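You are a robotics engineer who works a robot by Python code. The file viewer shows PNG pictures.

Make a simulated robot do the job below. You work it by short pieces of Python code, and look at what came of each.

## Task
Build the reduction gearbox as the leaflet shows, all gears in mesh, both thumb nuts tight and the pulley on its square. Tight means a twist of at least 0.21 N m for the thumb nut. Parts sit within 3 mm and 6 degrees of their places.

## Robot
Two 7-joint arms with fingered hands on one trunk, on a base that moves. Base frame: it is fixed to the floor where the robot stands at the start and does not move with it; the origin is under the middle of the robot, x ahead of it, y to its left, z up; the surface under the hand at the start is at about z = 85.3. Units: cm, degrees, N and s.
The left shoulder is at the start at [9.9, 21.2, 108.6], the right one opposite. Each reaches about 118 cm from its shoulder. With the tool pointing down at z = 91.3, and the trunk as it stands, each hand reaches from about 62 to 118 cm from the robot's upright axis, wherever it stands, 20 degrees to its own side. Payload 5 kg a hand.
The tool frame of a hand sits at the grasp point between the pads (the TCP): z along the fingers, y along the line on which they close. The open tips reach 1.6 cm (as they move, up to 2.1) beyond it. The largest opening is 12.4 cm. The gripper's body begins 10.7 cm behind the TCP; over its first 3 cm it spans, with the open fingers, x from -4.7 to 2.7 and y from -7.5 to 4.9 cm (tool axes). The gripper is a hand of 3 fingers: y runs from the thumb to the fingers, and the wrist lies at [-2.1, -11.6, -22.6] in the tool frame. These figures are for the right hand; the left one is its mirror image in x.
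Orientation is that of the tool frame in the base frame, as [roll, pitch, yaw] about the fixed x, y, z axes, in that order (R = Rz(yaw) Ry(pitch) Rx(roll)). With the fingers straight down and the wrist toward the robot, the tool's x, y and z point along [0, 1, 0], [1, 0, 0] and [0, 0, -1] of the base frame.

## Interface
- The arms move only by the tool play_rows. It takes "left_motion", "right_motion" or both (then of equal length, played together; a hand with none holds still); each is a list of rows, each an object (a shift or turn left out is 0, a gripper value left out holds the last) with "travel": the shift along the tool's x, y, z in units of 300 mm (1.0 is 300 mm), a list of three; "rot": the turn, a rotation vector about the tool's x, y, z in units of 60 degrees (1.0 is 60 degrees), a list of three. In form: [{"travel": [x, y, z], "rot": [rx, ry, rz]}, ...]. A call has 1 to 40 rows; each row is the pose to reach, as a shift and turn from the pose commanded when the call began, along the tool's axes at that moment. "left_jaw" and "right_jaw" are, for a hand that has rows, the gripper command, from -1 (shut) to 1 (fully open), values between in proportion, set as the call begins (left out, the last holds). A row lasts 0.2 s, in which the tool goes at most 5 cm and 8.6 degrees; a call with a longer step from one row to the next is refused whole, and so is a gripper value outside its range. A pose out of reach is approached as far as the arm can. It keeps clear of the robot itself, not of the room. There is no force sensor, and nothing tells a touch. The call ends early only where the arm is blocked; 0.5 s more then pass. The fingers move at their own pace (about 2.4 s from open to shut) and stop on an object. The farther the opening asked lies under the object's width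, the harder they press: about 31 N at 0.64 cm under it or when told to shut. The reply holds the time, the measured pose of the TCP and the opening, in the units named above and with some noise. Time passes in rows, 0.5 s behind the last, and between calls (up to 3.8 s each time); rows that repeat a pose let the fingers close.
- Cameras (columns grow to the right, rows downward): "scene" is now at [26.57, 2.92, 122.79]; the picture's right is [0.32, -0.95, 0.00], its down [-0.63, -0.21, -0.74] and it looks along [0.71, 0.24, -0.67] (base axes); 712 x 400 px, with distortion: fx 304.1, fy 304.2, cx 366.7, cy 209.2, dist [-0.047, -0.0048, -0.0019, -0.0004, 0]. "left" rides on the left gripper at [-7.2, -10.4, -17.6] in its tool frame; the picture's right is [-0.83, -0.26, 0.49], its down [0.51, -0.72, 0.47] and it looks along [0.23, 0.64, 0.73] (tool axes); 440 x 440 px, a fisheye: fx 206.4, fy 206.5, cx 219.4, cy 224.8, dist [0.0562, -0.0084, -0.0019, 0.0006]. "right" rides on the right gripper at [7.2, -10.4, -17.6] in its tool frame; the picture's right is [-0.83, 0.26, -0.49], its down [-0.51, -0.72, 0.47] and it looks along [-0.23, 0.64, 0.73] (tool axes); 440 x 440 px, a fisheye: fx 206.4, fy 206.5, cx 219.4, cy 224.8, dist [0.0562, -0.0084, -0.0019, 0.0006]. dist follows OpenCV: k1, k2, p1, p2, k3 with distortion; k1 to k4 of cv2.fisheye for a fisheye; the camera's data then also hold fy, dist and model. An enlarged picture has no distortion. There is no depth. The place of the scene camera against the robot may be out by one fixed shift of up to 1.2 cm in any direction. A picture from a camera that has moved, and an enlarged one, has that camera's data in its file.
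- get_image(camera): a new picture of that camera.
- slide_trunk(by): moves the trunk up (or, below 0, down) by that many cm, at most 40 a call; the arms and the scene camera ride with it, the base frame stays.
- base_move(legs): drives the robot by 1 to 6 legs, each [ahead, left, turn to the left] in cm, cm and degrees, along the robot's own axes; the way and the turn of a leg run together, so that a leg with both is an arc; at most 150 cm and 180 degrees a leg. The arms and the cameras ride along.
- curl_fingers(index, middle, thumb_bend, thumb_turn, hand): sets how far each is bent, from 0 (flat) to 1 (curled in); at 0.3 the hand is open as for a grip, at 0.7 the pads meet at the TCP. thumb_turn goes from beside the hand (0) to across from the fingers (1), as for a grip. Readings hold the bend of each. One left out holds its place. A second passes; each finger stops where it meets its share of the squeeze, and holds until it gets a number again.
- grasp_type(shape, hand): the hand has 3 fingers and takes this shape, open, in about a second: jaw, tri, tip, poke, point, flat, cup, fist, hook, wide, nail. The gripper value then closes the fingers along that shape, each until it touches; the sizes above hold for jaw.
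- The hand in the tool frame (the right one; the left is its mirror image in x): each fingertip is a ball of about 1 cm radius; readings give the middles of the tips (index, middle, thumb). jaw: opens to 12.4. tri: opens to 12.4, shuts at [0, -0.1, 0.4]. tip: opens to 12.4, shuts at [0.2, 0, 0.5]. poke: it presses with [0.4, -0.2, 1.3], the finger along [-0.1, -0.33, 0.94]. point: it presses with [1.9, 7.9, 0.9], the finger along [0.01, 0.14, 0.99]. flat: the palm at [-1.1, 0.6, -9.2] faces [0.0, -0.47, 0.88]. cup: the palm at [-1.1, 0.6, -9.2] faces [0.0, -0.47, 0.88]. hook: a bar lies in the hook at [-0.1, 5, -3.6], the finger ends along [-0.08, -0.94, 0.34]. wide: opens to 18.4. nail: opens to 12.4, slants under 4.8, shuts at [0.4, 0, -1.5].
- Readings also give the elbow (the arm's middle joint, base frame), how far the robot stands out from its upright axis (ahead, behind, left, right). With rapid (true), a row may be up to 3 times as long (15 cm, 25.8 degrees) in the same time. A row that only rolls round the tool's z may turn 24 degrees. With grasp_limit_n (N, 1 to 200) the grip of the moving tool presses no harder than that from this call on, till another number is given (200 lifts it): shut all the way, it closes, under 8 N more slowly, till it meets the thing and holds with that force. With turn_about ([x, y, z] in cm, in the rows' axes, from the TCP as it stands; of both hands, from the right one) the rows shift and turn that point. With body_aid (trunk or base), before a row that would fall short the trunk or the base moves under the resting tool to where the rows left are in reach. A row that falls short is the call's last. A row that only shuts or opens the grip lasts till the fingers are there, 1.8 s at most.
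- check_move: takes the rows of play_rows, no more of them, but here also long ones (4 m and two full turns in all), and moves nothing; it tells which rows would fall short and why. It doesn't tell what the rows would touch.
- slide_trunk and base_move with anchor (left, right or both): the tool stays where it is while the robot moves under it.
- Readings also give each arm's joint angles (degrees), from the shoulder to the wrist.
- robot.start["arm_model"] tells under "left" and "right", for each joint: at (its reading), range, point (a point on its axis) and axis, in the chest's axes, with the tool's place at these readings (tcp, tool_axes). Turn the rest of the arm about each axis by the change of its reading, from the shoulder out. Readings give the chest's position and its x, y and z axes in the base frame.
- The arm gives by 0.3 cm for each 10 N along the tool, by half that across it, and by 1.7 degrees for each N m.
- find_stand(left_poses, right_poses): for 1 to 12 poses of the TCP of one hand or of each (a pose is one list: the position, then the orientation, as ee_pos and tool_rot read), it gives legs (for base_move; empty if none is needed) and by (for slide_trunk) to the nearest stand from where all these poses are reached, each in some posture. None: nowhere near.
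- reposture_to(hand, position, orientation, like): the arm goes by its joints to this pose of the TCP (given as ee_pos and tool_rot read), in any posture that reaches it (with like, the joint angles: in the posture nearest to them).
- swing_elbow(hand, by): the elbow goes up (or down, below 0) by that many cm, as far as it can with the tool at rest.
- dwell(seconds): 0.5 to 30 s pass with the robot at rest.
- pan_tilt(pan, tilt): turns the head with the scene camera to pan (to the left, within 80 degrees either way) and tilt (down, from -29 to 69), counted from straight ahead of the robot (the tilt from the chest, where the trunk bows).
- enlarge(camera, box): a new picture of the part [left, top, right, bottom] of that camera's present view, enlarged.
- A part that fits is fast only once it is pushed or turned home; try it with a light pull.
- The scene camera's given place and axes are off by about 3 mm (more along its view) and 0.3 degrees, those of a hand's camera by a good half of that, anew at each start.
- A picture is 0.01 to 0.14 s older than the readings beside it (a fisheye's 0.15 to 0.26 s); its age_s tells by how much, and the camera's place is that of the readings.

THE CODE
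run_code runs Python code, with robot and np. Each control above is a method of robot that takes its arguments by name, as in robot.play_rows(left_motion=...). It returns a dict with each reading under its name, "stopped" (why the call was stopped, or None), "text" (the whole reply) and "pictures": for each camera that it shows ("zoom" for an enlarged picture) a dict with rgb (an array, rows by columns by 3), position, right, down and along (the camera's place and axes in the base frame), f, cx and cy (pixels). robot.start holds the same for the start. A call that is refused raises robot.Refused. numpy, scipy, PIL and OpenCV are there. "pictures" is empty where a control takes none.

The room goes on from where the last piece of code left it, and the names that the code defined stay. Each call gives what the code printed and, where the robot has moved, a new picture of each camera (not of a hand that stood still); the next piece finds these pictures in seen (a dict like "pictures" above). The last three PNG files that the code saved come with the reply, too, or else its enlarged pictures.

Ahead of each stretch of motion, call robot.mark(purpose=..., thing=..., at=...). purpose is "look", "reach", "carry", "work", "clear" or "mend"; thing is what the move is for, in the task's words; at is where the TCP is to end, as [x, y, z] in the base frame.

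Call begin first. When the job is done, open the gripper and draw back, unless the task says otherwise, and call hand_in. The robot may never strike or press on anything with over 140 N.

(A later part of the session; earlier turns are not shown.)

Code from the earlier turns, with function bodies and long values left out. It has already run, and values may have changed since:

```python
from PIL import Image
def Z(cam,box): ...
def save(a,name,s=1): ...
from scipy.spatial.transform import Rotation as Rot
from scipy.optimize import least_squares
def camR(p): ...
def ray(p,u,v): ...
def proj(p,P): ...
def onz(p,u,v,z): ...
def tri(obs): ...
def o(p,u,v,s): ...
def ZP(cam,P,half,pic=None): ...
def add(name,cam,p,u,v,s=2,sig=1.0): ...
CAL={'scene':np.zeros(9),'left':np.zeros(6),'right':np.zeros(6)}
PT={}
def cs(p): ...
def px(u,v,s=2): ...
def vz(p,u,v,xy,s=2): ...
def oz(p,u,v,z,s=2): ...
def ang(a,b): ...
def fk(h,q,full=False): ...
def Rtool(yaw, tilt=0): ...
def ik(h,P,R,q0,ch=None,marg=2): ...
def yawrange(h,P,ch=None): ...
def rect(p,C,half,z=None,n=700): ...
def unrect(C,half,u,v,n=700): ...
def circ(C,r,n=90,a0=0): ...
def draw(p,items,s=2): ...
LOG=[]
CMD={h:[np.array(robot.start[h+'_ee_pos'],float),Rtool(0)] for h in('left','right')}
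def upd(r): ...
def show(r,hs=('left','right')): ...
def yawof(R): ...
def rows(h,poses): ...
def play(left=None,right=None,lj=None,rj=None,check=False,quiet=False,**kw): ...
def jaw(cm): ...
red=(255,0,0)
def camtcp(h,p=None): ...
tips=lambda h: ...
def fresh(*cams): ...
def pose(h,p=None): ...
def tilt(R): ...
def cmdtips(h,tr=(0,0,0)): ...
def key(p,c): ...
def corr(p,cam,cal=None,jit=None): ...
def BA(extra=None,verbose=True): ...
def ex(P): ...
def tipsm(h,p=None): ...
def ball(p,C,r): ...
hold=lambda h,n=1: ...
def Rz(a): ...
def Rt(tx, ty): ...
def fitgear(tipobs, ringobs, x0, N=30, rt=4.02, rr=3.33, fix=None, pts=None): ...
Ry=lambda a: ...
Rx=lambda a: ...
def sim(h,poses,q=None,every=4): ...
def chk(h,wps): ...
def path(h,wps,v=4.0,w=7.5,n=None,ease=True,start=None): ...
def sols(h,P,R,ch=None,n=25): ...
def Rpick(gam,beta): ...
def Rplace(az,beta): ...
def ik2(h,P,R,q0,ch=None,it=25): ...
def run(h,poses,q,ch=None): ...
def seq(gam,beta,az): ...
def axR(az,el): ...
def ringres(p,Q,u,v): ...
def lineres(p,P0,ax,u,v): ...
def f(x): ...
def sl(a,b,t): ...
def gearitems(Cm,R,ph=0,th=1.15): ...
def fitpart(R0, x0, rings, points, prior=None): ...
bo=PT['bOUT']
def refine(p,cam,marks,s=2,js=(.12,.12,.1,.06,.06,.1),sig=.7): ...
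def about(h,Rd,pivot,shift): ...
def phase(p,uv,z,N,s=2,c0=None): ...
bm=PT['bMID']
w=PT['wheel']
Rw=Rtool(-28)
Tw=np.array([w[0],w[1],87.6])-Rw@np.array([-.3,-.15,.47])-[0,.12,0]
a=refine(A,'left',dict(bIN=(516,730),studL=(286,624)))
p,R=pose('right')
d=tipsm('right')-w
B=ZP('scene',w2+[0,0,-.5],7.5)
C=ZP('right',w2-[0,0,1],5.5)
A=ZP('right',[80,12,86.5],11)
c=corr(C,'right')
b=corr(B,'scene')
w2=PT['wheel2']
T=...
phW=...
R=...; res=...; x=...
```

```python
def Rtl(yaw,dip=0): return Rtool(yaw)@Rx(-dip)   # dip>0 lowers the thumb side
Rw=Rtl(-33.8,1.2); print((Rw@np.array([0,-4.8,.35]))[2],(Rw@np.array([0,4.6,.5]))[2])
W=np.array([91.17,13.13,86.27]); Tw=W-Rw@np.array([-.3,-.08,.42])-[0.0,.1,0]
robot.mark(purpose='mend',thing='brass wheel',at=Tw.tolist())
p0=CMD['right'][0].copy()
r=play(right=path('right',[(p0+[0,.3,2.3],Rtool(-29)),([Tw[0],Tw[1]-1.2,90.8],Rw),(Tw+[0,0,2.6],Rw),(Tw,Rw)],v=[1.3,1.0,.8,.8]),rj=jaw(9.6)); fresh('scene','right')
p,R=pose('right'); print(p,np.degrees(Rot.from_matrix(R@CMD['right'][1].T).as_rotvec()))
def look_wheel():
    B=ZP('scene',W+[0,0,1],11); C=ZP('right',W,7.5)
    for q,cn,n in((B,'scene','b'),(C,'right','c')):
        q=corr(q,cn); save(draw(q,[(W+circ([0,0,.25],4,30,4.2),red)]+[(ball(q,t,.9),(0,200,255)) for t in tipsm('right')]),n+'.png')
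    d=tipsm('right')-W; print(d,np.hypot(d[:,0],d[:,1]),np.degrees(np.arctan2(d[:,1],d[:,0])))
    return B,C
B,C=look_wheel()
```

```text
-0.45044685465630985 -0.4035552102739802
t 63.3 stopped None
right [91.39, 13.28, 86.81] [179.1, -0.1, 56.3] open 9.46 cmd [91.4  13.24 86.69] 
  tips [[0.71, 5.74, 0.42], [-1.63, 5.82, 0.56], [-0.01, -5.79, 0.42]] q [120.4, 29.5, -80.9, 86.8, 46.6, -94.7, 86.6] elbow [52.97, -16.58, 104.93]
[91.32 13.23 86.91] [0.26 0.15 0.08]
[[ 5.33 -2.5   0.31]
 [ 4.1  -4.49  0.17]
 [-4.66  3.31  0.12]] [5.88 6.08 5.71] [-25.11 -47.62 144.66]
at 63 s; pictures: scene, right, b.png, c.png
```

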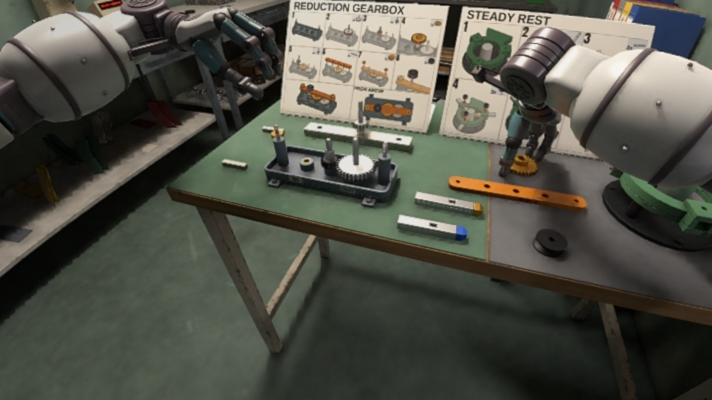

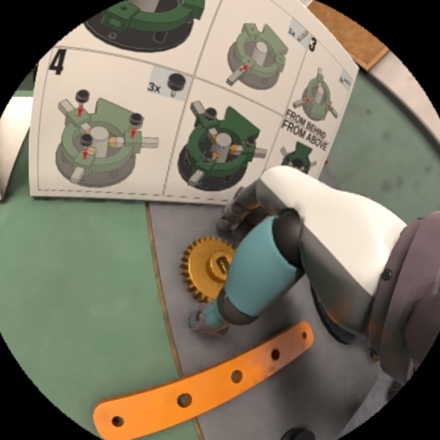

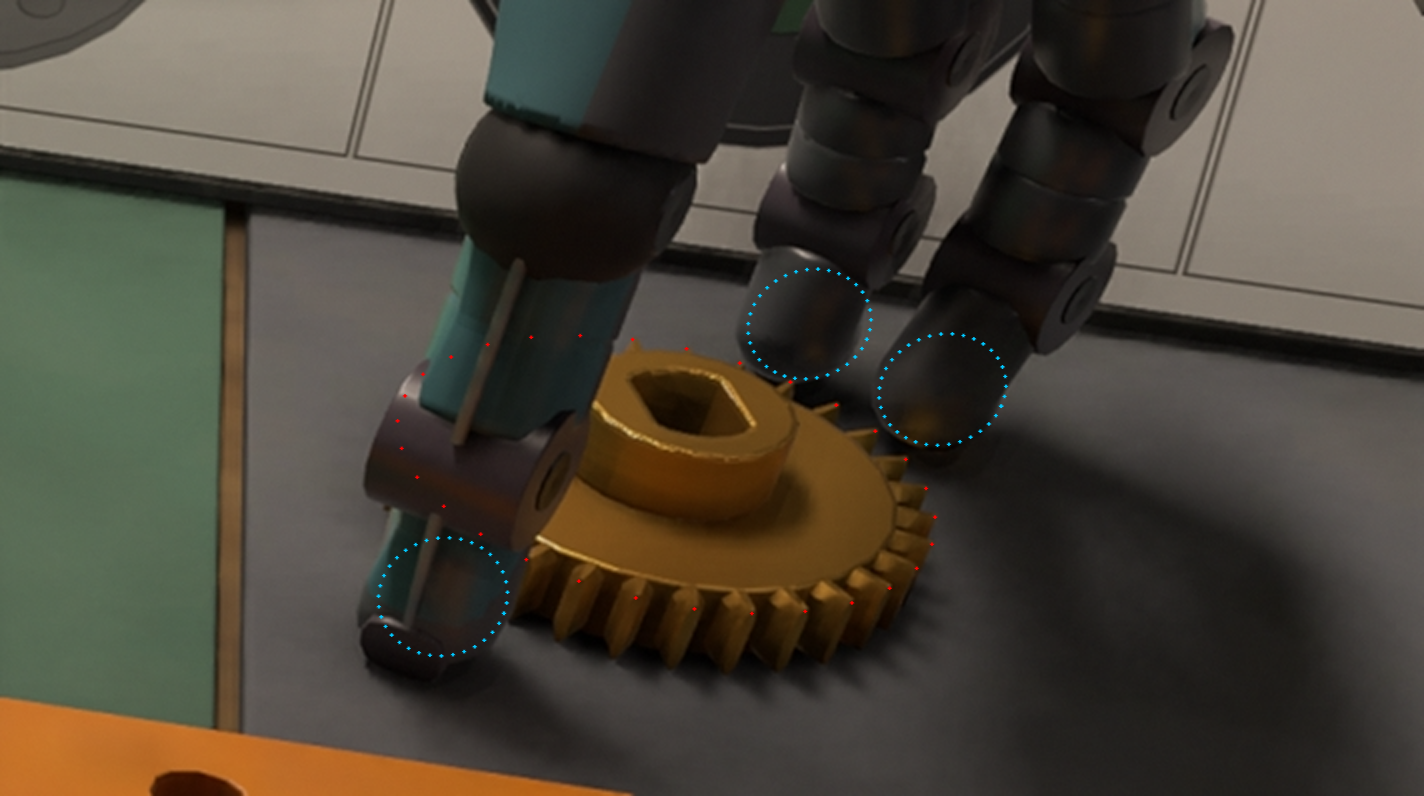

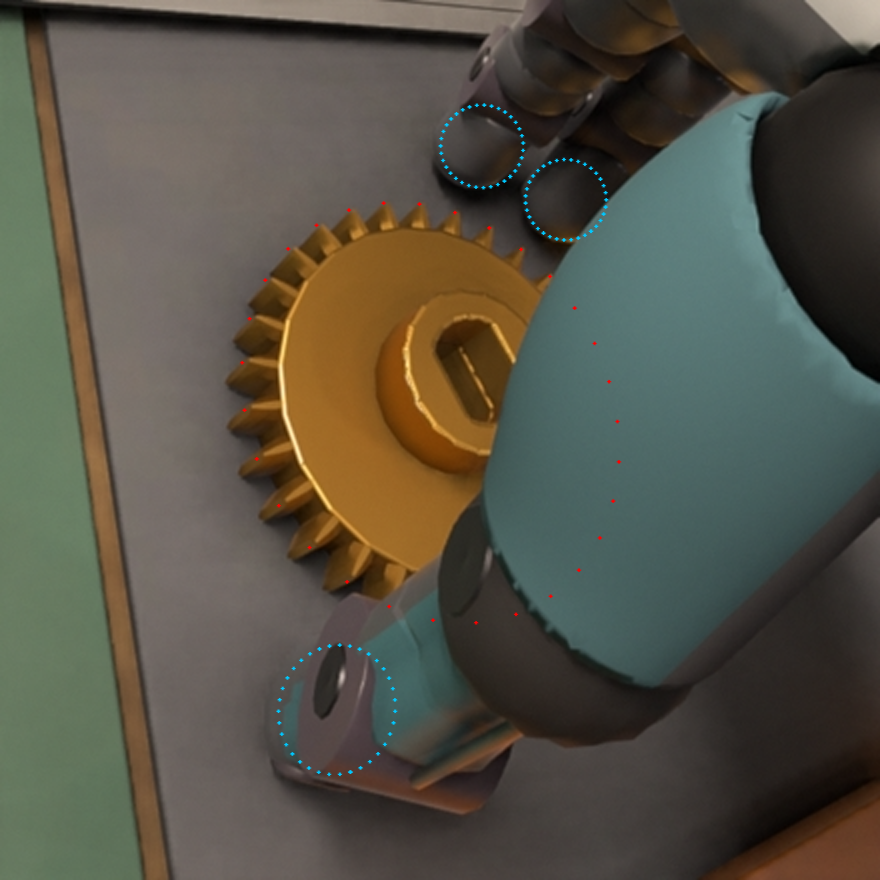

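```python
r=play(right=hold('right',3),rj=jaw(6.7),grasp_limit_n=14); fresh('scene','right')
p,R=pose('right'); print(p,np.degrees(Rot.from_matrix(R@CMD['right'][1].T).as_rotvec()))
B,C=look_wheel()
```

```text
t 64.4 stopped None
right [91.32, 13.39, 86.79] [179.3, 0.0, 56.4] open 7.54 cmd [91.4  13.24 86.69] 
  tips [[0.77, 4.88, 0.49], [-1.58, 4.67, 0.56], [0.0, -5.13, 0.32]] q [120.4, 29.4, -80.9, 86.8, 46.8, -94.7, 86.5] elbow [53.31, -16.69, 104.81]
[91.27 13.3  86.93] [0.33 0.25 0.17]
[[ 4.6  -1.89  0.24]
 [ 3.12 -3.73  0.16]
 [-4.17  3.01  0.27]] [4.97 4.87 5.14] [-22.39 -50.11 144.14]
at 64 s; pictures: scene, right, b.png, c.png
```

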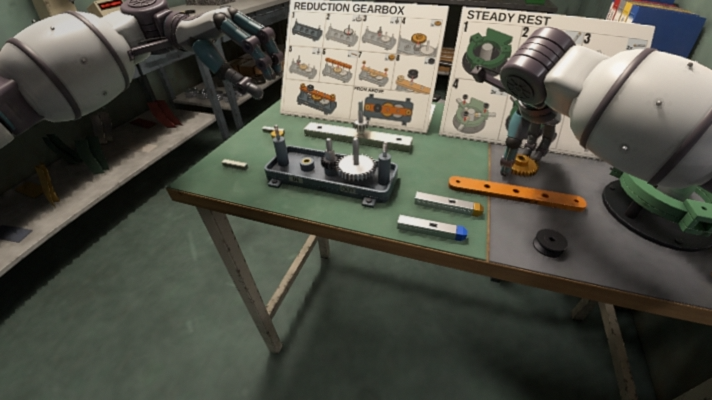

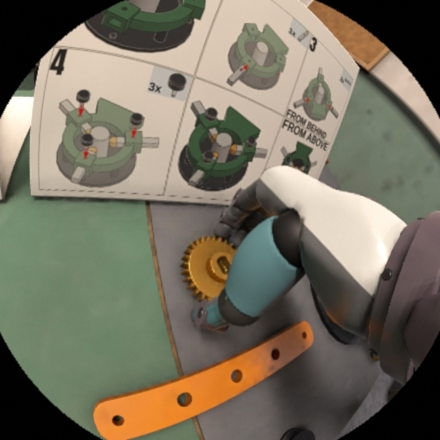

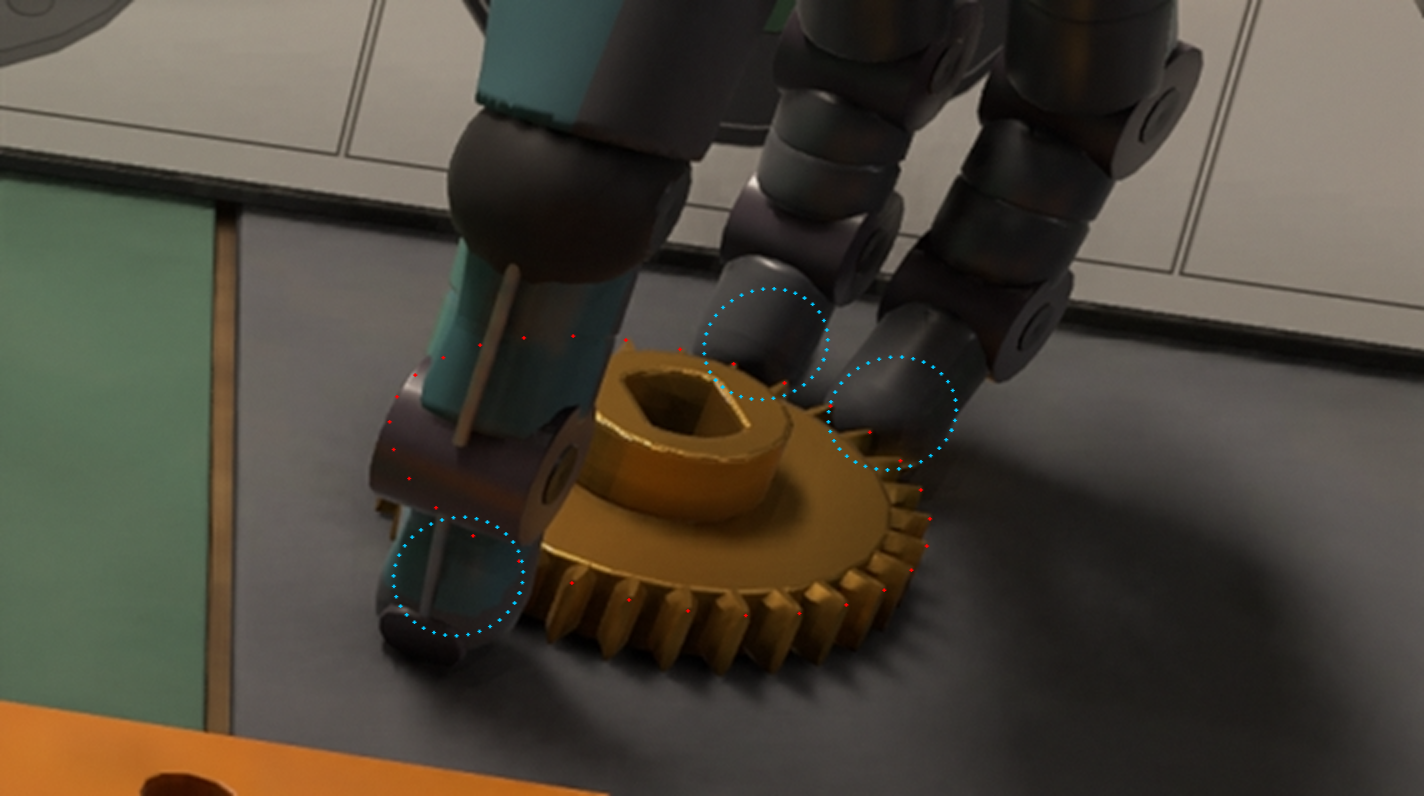

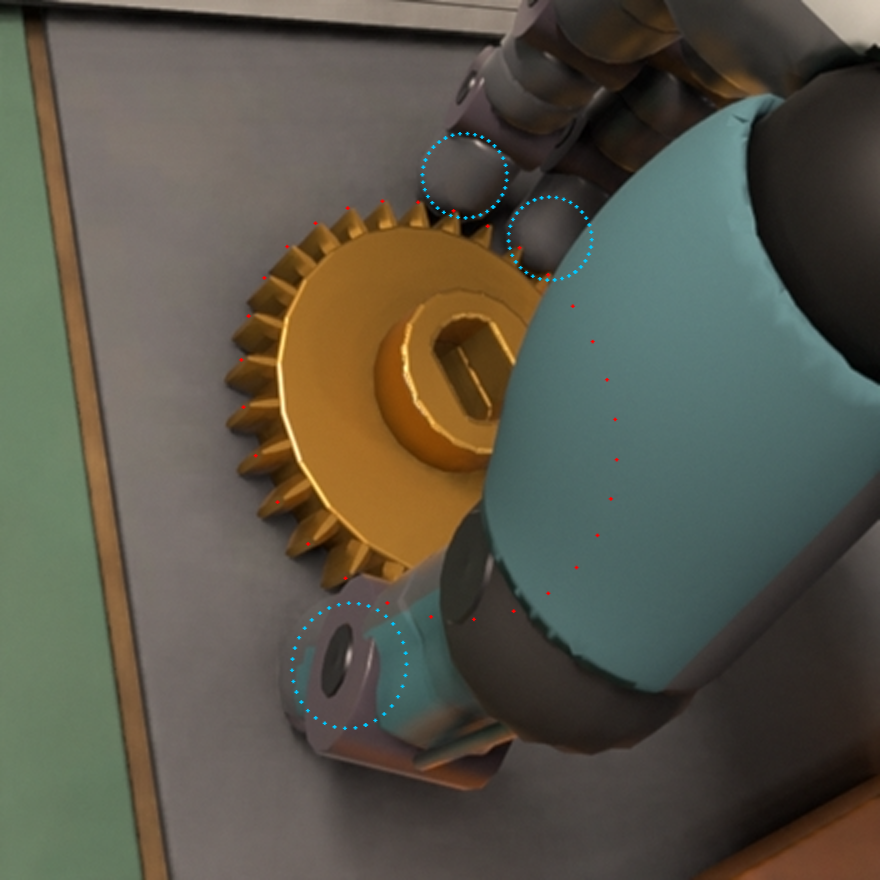

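```python
r=upd(robot.dwell(seconds=.6)); show(r,['right']); fresh('scene','right')
p,R=pose('right'); print(p,np.degrees(Rot.from_matrix(R@CMD['right'][1].T).as_rotvec()))
B,C=look_wheel()
```

```text
t 65.0 stopped None
right [91.25, 13.36, 86.87] [179.5, -0.1, 56.4] open 7.1 cmd [91.4  13.24 86.69] 
  tips [[0.89, 4.37, 0.46], [-1.61, 4.41, 0.51], [-0.06, -4.97, 0.21]] q [120.4, 29.4, -80.8, 86.7, 47.0, -94.7, 86.4] elbow [53.31, -16.69, 104.81]
[91.23 13.39 86.95] [0.6  0.43 0.11]
[[ 4.2  -1.42  0.26]
 [ 2.84 -3.53  0.2 ]
 [-4.1   2.97  0.43]] [4.43 4.53 5.06] [-18.74 -51.12 144.13]
at 65 s; pictures: scene, right, b.png, c.png
```

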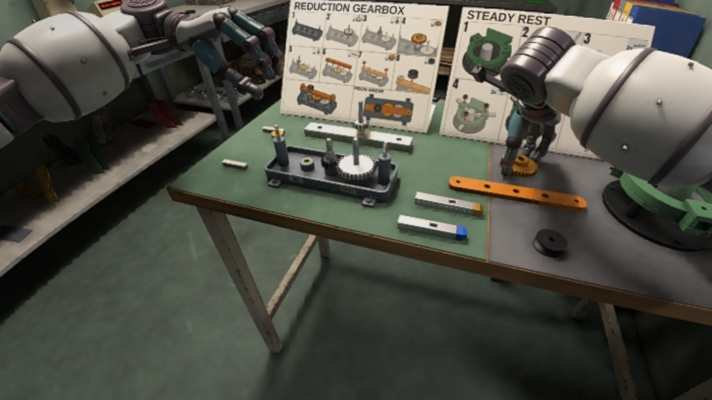

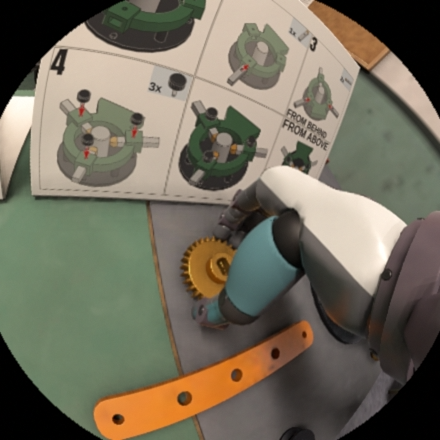

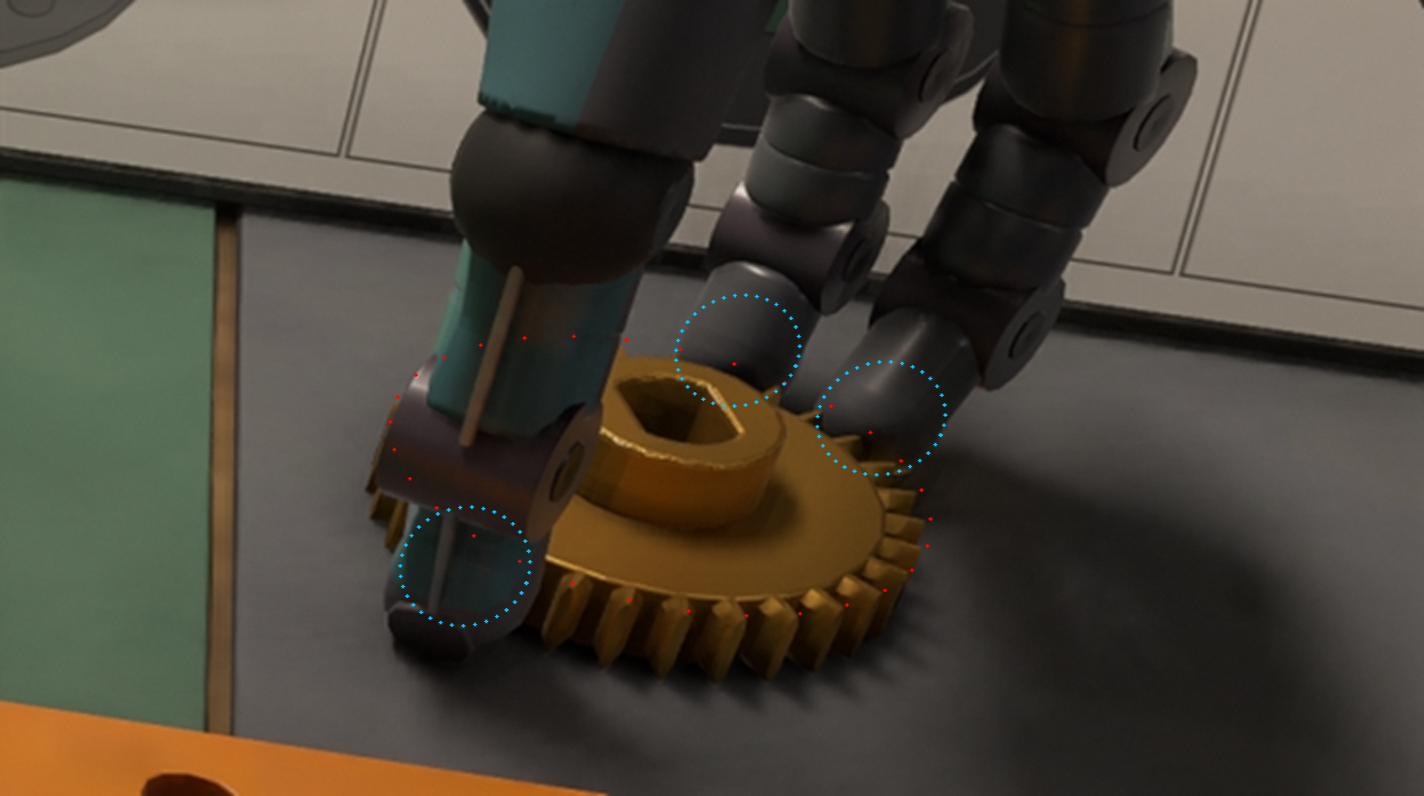

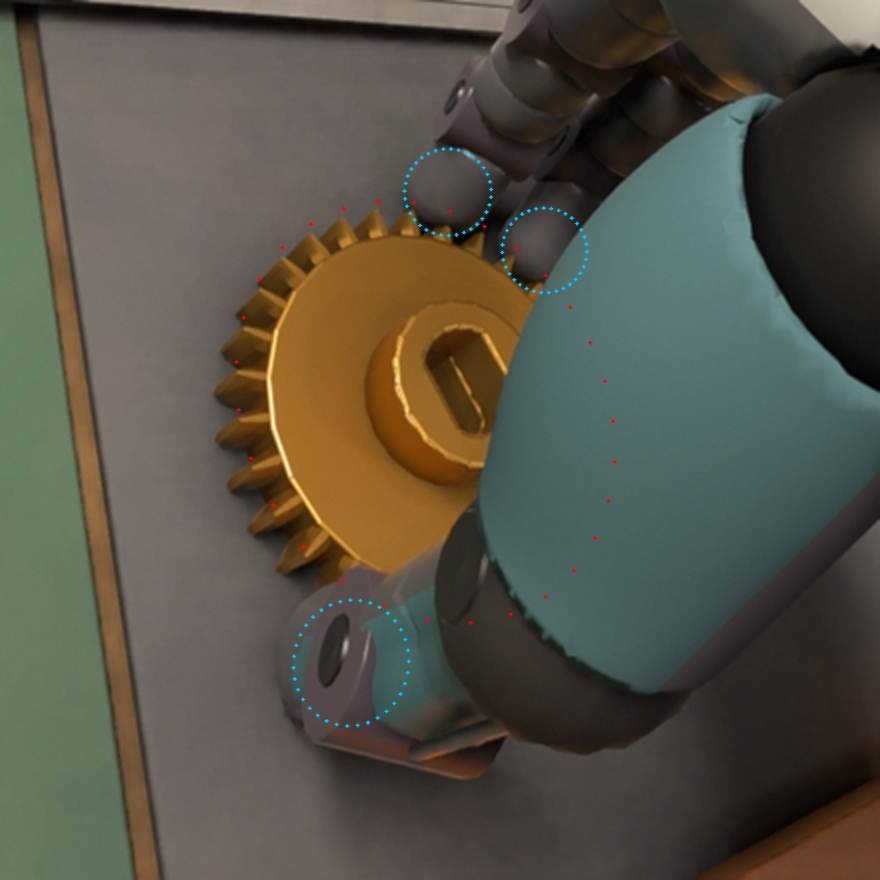

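```python
p0=CMD['right'][0].copy()
ps=[(p0+[-.1,.08,dz],Rw) for dz in(.12,.2,.24,.28,.45,.9,1.4,1.7,1.75)]
r=play(right=ps); fresh('scene','right')
p,R=pose('right'); print(p,np.degrees(Rot.from_matrix(R@CMD['right'][1].T).as_rotvec()))
W=W+[-.2,.15,1.55]
B,C=look_wheel()
```

```text
t 67.3 stopped None
right [91.19, 13.31, 88.34] [178.9, 0.0, 56.2] open 6.58 cmd [91.3  13.32 88.44] 
  tips [[0.81, 4.31, 0.55], [-1.64, 4.33, 0.47], [0.03, -4.49, 0.41]] q [121.1, 29.4, -80.2, 87.0, 46.9, -95.9, 86.0] elbow [53.18, -16.49, 105.55]
[91.24 13.42 88.42] [0.02 0.04 0.02]
[[ 4.32 -1.58  0.14]
 [ 2.97 -3.63  0.22]
 [-3.43  2.66  0.1 ]] [4.6  4.69 4.34] [-20.15 -50.72 142.22]
at 67 s; pictures: scene, right, b.png, c.png
```

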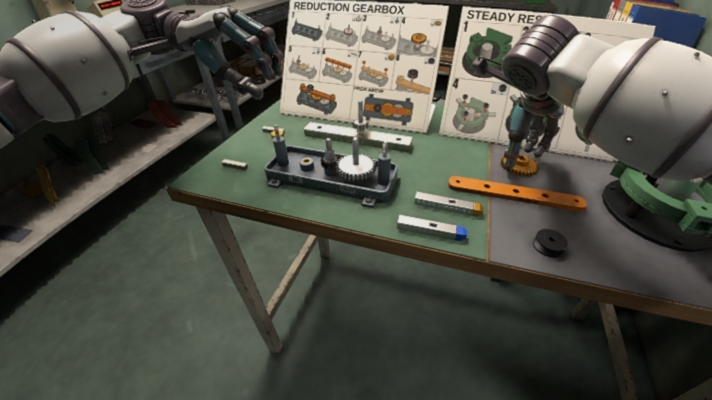

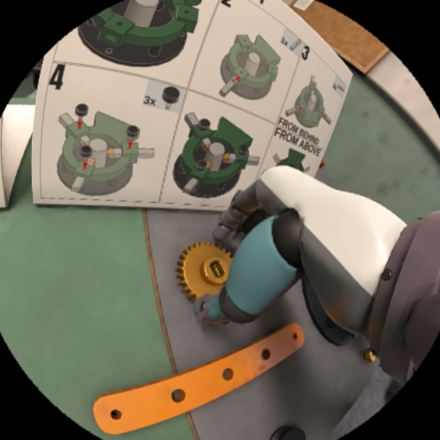

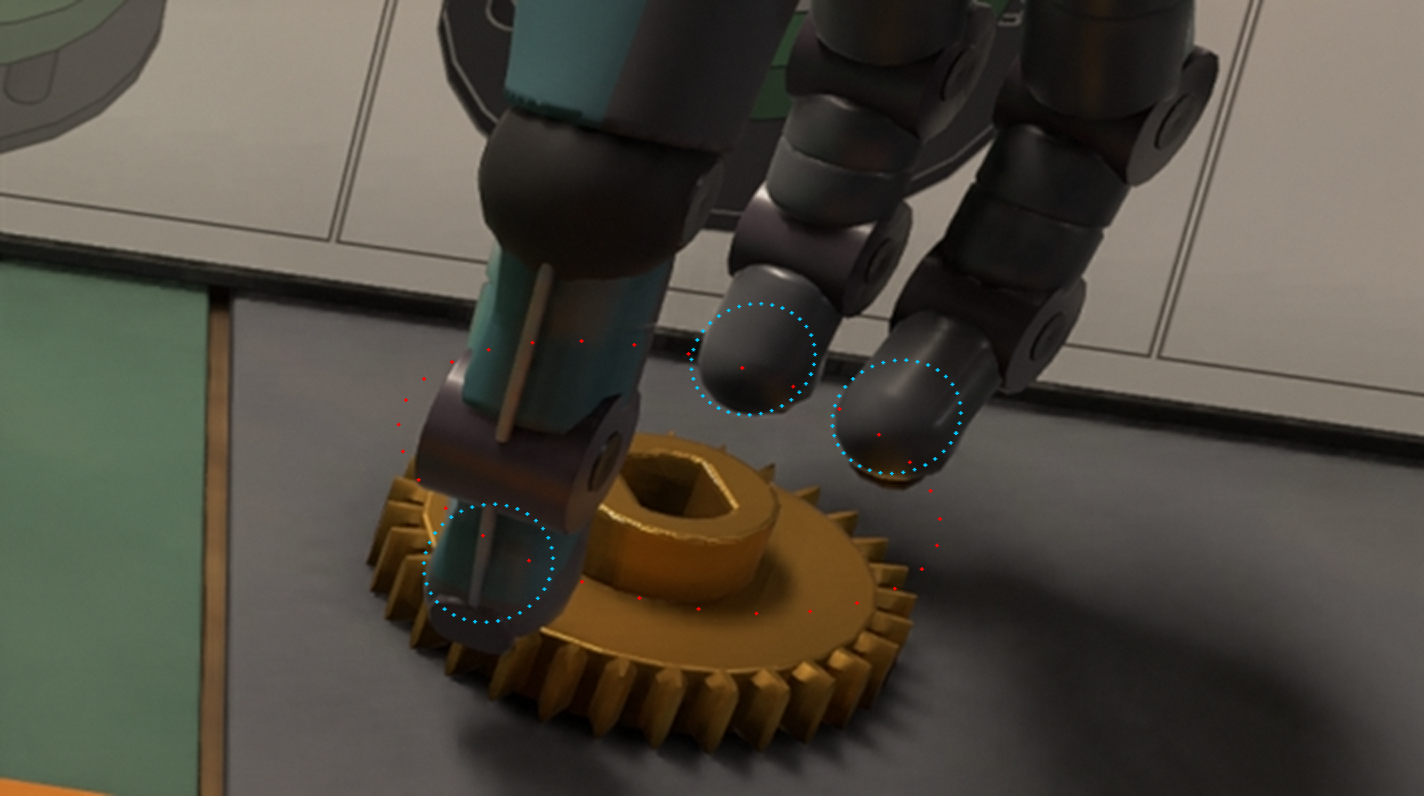

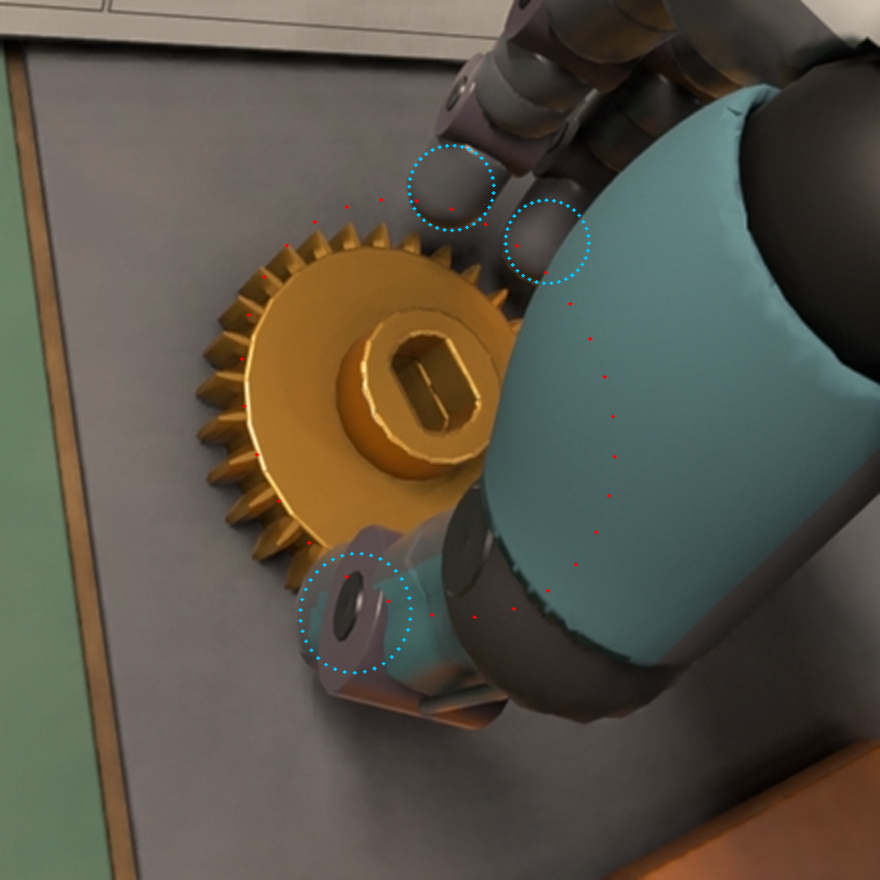

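```python
import os,glob
fs=sorted(glob.glob('*.png')); print(len(fs),fs[-60:])
im=Image.open([f for f in fs if 'zoom' in f][-1]); print(im.info)
for l in LOG: print(l['time'],l['right_ee_pos'],l['right_tool_rot'],l['right_opening'],l['right_bend'],l['right_fingertips'])
```

```text
3 ['a.png', 'b.png', 'c.png']
Traceback (most recent call last):
  File "code57", line 4, in <module>
    im=Image.open([f for f in fs if 'zoom' in f][-1]); print(im.info)
                  ~~~~~~~~~~~~~~~~~~~~~~~~~~~~~~^^^^
IndexError: list index out of range
at 67 s; pictures: none, as the robot has not moved
```

```python
for l in LOG: print(l['time'],l['right_ee_pos'],l['right_tool_rot'],l['right_opening'],l['right_bend'],l['right_fingertips'])
fresh('left','scene','right')
tl=tipsm('left'); tr=tipsm('right')
A=ZP('scene',tl.mean(0)+[0,1,1],11); B=ZP('left',tr.mean(0),9)
for q,cn,n,tt in((A,'scene','a',tl),(B,'left','b',tr)):
    q=corr(q,cn); save(draw(q,[(ball(q,t,1.0),(0,200,255)) for t in tt]+[(tt,red)]),n+'.png')
```

```text
3.0 [83.4, 7.31, 121.54] [-180.0, 0.0, 89.8] 12.36 [0.3, 0.3, 0.3, 0.97] [[0.96, 7.13, 0.44], [-1.55, 7.21, 0.49], [-0.08, -7.22, 0.21]]
5.9 [83.22, 7.43, 121.62] [-180.0, 0.0, 89.8] 12.36 [0.3, 0.3, 0.3, 0.97] [[0.96, 7.13, 0.44], [-1.55, 7.21, 0.49], [-0.08, -7.22, 0.21]]
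6.8 [83.41, 7.45, 121.61] [-180.0, 0.0, 89.8] 12.36 [0.3, 0.3, 0.3, 0.97] [[0.96, 7.13, 0.44], [-1.55, 7.21, 0.49], [-0.08, -7.22, 0.21]]
9.9 [83.4, 7.45, 121.61] [-180.0, 0.0, 89.8] 12.36 [0.3, 0.3, 0.3, 0.97] [[0.96, 7.13, 0.44], [-1.55, 7.21, 0.49], [-0.08, -7.22, 0.21]]
11.5 [83.41, 7.45, 121.6] [-180.0, 0.0, 89.8] 12.36 [0.3, 0.3, 0.3, 0.97] [[0.96, 7.13, 0.44], [-1.55, 7.21, 0.49], [-0.08, -7.22, 0.21]]
14.9 [83.37, 7.43, 121.63] [-180.0, 0.0, 89.8] 12.36 [0.3, 0.3, 0.3, 0.97] [[0.96, 7.13, 0.44], [-1.55, 7.21, 0.49], [-0.08, -7.22, 0.21]]
16.8 [83.41, 7.44, 121.6] [-180.0, 0.0, 89.8] 12.36 [0.3, 0.3, 0.3, 0.97] [[0.96, 7.13, 0.44], [-1.55, 7.21, 0.49], [-0.08, -7.22, 0.21]]
18.7 [83.42, 7.46, 121.6] [-180.0, 0.0, 89.8] 12.36 [0.3, 0.3, 0.3, 0.97] [[0.96, 7.13, 0.44], [-1.55, 7.21, 0.49], [-0.08, -7.22, 0.21]]
23.6 [72.99, 28.29, 110.87] [-179.9, -44.8, 90.0] 10.87 [0.35, 0.35, 0.35, 0.98] [[0.71, 6.35, 0.46], [-1.66, 6.41, 0.47], [0.01, -6.54, 0.39]]
25.6 [72.86, 35.04, 104.39] [-179.6, -47.0, 89.9] 10.87 [0.35, 0.35, 0.35, 0.98] [[0.71, 6.35, 0.46], [-1.66, 6.41, 0.47], [0.01, -6.54, 0.39]]
27.5 [72.89, 35.02, 104.41] [-179.6, -47.0, 89.9] 7.59 [0.46, 0.46, 0.45, 0.99] [[0.88, 4.71, 0.55], [-1.55, 4.64, 0.48], [0.0, -4.88, 0.35]]
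34.4 [74.39, 45.89, 94.15] [179.9, -0.1, 90.0] 6.84 [0.48, 0.47, 0.48, 0.99] [[0.75, 4.22, 0.47], [-1.55, 4.64, 0.48], [0.04, -4.62, 0.4]]
36.7 [74.52, 46.02, 89.89] [179.9, 1.8, 90.0] 6.81 [0.48, 0.47, 0.49, 1.0] [[0.75, 4.22, 0.47], [-1.55, 4.64, 0.48], [-0.14, -4.59, 0.3]]
41.4 [91.04, 41.02, 96.46] [179.9, -0.2, 120.0] 9.28 [0.4, 0.4, 0.41, 0.99] [[0.9, 5.64, 0.53], [-1.62, 5.61, 0.53], [-0.03, -5.71, 0.37]]
42.9 [91.06, 41.04, 88.93] [179.9, -0.2, 119.0] 5.87 [0.51, 0.51, 0.51, 1.0] [[0.9, 3.95, 0.47], [-1.61, 3.82, 0.46], [-0.03, -4.04, 0.39]]
44.6 [91.01, 41.04, 89.09] [179.8, -0.2, 119.0] 2.96 [0.61, 0.62, 0.58, 1.0] [[0.92, 2.35, 0.6], [-1.57, 2.16, 0.5], [-0.1, -3.03, 0.35]]
48.4 [74.36, 51.03, 92.96] [-179.8, 0.2, 96.4] 2.7 [0.62, 0.62, 0.59, 1.0] [[0.83, 2.21, 0.52], [-1.55, 2.06, 0.47], [0.03, -2.82, 0.44]]
50.6 [74.4, 51.29, 89.88] [-180.0, 0.7, 96.5] 2.7 [0.62, 0.62, 0.59, 1.0] [[0.81, 2.27, 0.58], [-1.55, 2.06, 0.47], [-0.01, -2.78, 0.37]]
56.3 [91.19, 7.77, 92.96] [-180.0, -0.1, 61.9] 4.76 [0.54, 0.55, 0.55, 1.0] [[0.92, 3.26, 0.53], [-1.55, 3.38, 0.51], [0.06, -3.48, 0.35]]
57.9 [91.18, 7.92, 88.03] [-180.0, -0.1, 61.9] 4.76 [0.54, 0.55, 0.55, 1.0] [[0.92, 3.26, 0.53], [-1.55, 3.38, 0.51], [0.06, -3.48, 0.35]]
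60.2 [91.18, 7.92, 88.04] [-180.0, -0.2, 61.9] 0.01 [0.71, 0.71, 0.71, 1.0] [[0.87, 0.5, 0.5], [-1.56, 0.45, 0.38], [0.03, -0.75, 0.23]]
63.3 [91.39, 13.28, 86.81] [179.1, -0.1, 56.3] 9.46 [0.39, 0.39, 0.4, 0.99] [[0.71, 5.74, 0.42], [-1.63, 5.82, 0.56], [-0.01, -5.79, 0.42]]
64.4 [91.32, 13.39, 86.79] [179.3, 0.0, 56.4] 7.54 [0.46, 0.46, 0.46, 0.99] [[0.77, 4.88, 0.49], [-1.58, 4.67, 0.56], [0.0, -5.13, 0.32]]
65.0 [91.25, 13.36, 86.87] [179.5, -0.1, 56.4] 7.1 [0.48, 0.48, 0.47, 1.0] [[0.89, 4.37, 0.46], [-1.61, 4.41, 0.51], [-0.06, -4.97, 0.21]]
67.3 [91.19, 13.31, 88.34] [178.9, 0.0, 56.2] 6.58 [0.48, 0.48, 0.49, 1.0] [[0.81, 4.31, 0.55], [-1.64, 4.33, 0.47], [0.03, -4.49, 0.41]]
at 67 s; pictures: a.png, b.png
```

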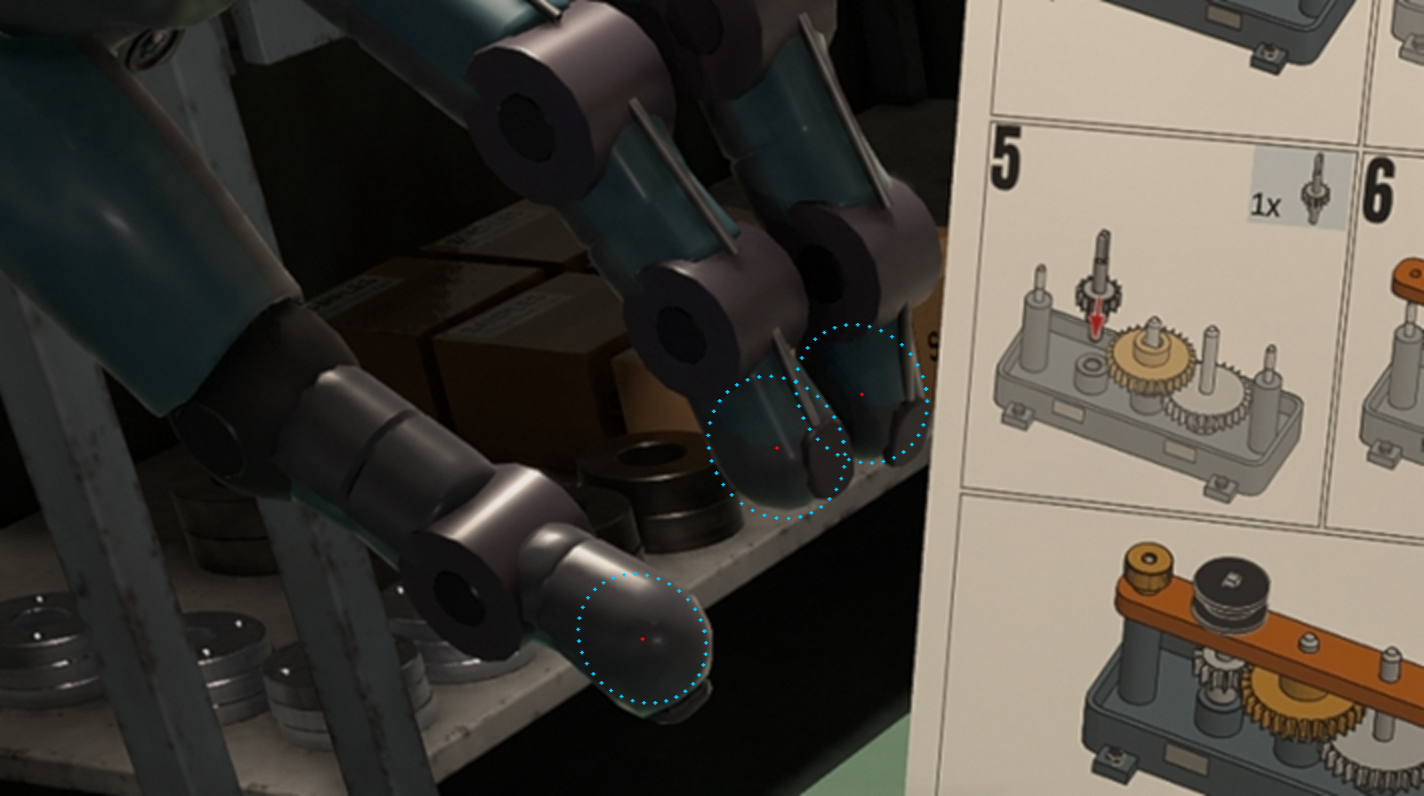

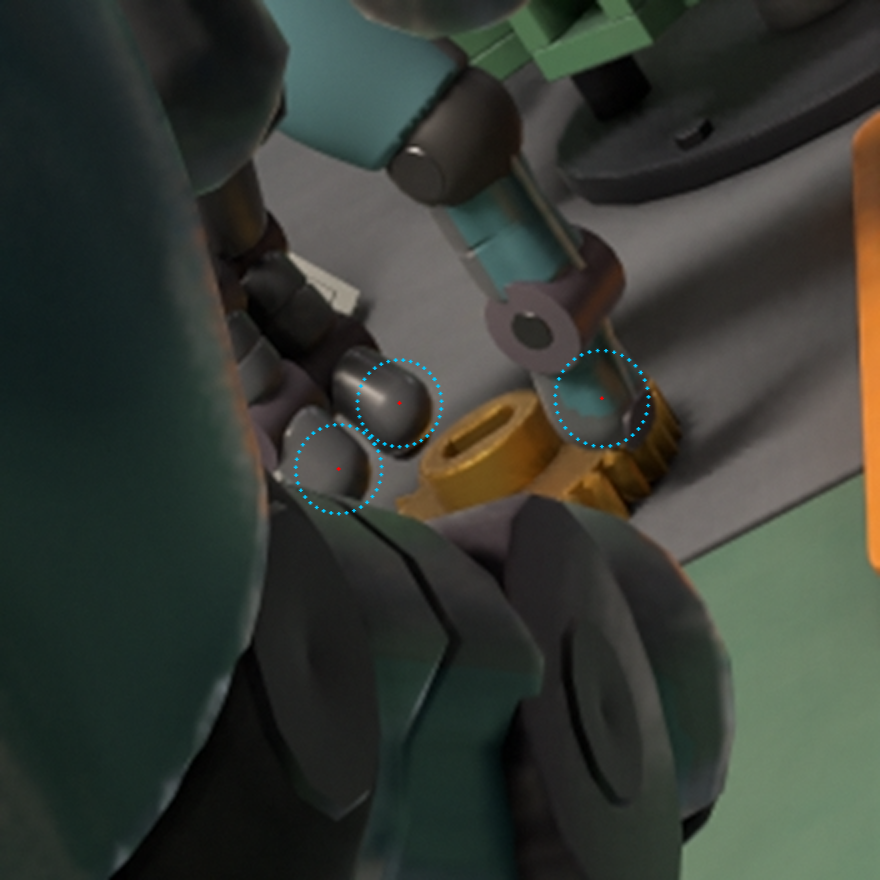

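```python
w3=np.array([90.9,13.3,87.0])
B=ZP('scene',w3,7.5); C=ZP('right',w3,5.5)
save(B['rgb'],'b.png',2);save(C['rgb'],'c.png',2)
```

```text
at 67 s; pictures: b.png, c.png
```

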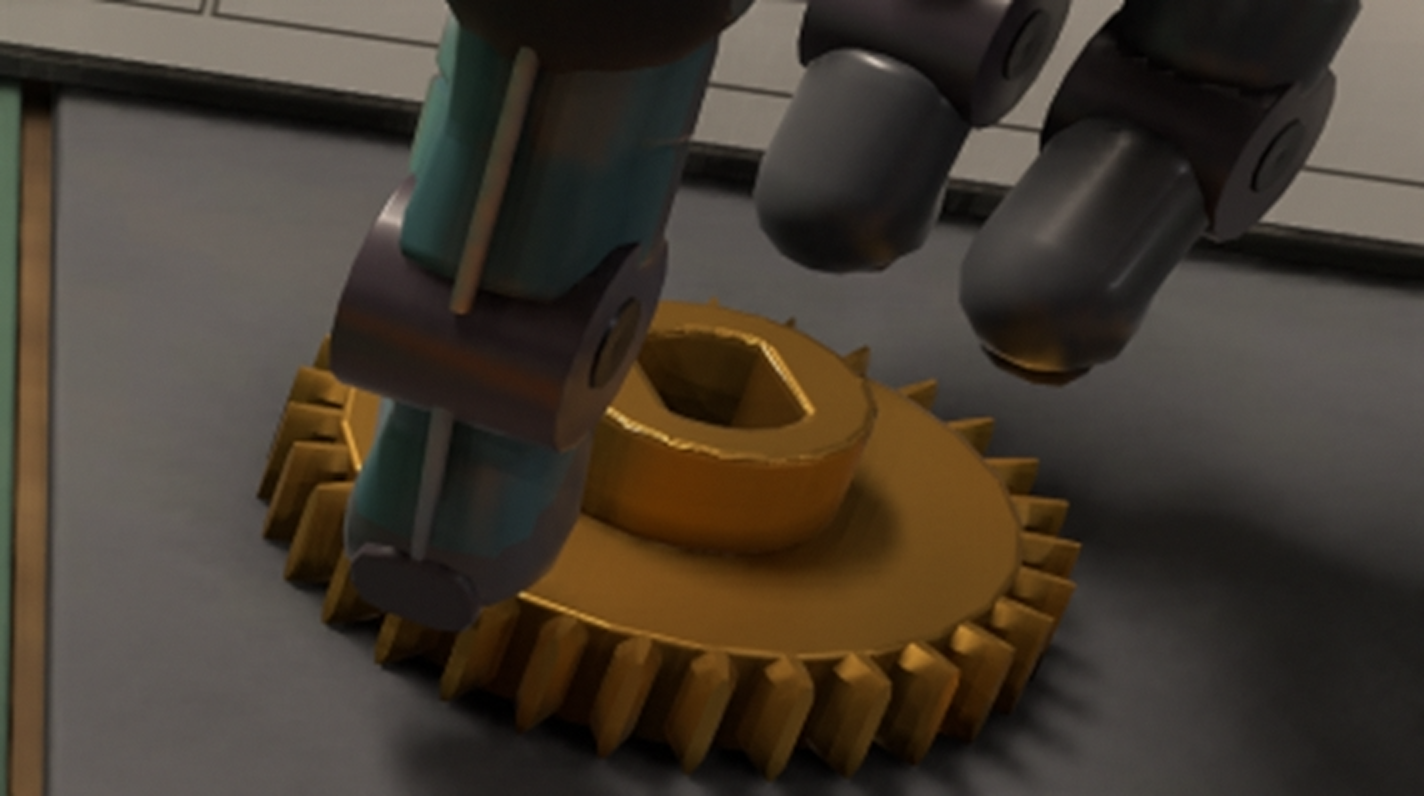

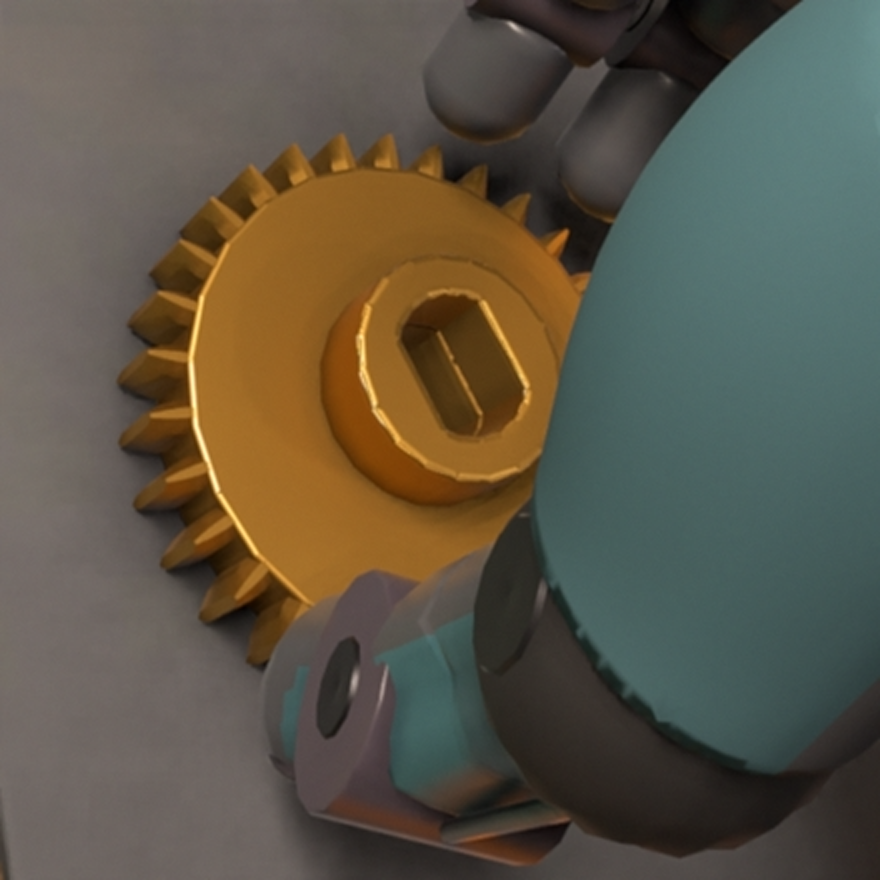

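```python
c=corr(C,'right'); b=corr(B,'scene')
print(tri([(c,*px(464,364)),(b,*px(719,378))]))
def fitcirc(p,uv,z,s=2):
    Q=np.array([oz(p,*q,z,s) for q in uv]); r=least_squares(lambda x:np.hypot(*(Q[:,:2]-x[:2]).T)-x[2],list(Q[:,:2].mean(0))+[2]); return r.x,np.round(r.fun,2)
print(fitcirc(c,[(359,330),(378,275),(440,256),(510,279),(553,340),(543,457),(480,484),(418,461),(370,401)],87.72))
print(fitcirc(c,[(322,370),(335,430),(380,485),(440,505),(345,310)],86.52))
print(fitcirc(b,[(878,405),(855,450),(780,467),(690,452),(620,420),(670,301),(760,310),(840,355)],87.72))
print('slot',ang(oz(c,448,432,87.75),oz(c,399,338,87.75)),ang(oz(c,529,392,87.75),oz(c,483,299,87.75)))
phW=phase(c,[(393,133),(345,133),(297,143),(253,164),(214,196),(181,238),(158,289),(441,146),(487,166),(531,193),(570,229)],86.52,30)
```

```text
(array([91.24, 13.06, 87.67]), [0.06, 0.06])
(array([91.21, 13.17,  1.57]), array([-0.01,  0.07, -0.04,  0.01, -0.02,  0.03,  0.01, -0.02, -0.02]))
(array([91.24, 13.08,  1.58]), array([ 0.01, -0.  , -0.  ,  0.  , -0.  ]))
(array([91.18, 13.01,  1.61]), array([-0.05,  0.01,  0.06,  0.02, -0.05, -0.03,  0.1 , -0.05]))
slot 16.5 14.0
centre [91.14 13.12  4.03] phase 3.9 [ 0.2 -0.2 -0.3 -0.5 -0.7 -0.8 -1.1  0.5  0.8  1.   1.3]
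at 67 s; pictures: none, as the robot has not moved
```

```python
Rw=Rtool(-33.8); W=np.array([91.21,13.1,87.75])
Tw=W-Rw@np.array([-.27,.18,0])-[-.05,.1,0]; Tw[2]=88.03
robot.mark(purpose='mend',thing='brass wheel',at=Tw.tolist())
ps=[(np.array([Tw[0],Tw[1],z]),Rw) for z in(88.4,88.3,88.2,88.1,88.03)]
r=play(right=ps,rj=jaw(3.8),grasp_limit_n=12); fresh('scene','right')
def look_hub(hs=5.5):
    p,R=pose('right'); print(p,np.degrees(Rot.from_matrix(R@CMD['right'][1].T).as_rotvec()))
    B=ZP('scene',W+[0,0,0],8); C=ZP('right',W-[0,0,.5],hs)
    for q,cn,n in((B,'scene','b'),(C,'right','c')):
        q=corr(q,cn); save(draw(q,[(W+circ([0,0,-1.23],4,30,4),red),(W+circ([0,0,0],1.58,24),red)]+[(ball(q,t,rr),(0,200,255)) for t,rr in zip(tipsm('right'),(.9,.9,1.1))]),n+'.png')
    d=tipsm('right')-W; print(d,np.hypot(d[:,0],d[:,1]),np.degrees(np.arctan2(d[:,1],d[:,0])))
    return B,C
B,C=look_hub()
```

```text
t 68.9 stopped None
right [91.18, 13.32, 88.09] [-179.9, 0.2, 56.4] open 3.44 cmd [91.26 13.32 88.03] 
  tips [[0.78, 2.35, 0.44], [-1.63, 2.52, 0.43], [0.11, -2.37, 0.35]] q [120.8, 29.3, -79.8, 86.4, 47.8, -95.9, 85.5] elbow [53.18, -16.61, 105.46]
[91.25 13.33 88.19] [-0.07 -0.02 -0.01]
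[[ 2.43 -0.43 -0.  ]
 [ 1.23 -2.53  0.01]
 [-1.87  1.64  0.08]] [2.46 2.81 2.49] [-10.1  -64.15 138.77]
at 69 s; pictures: scene, right, b.png, c.png
```

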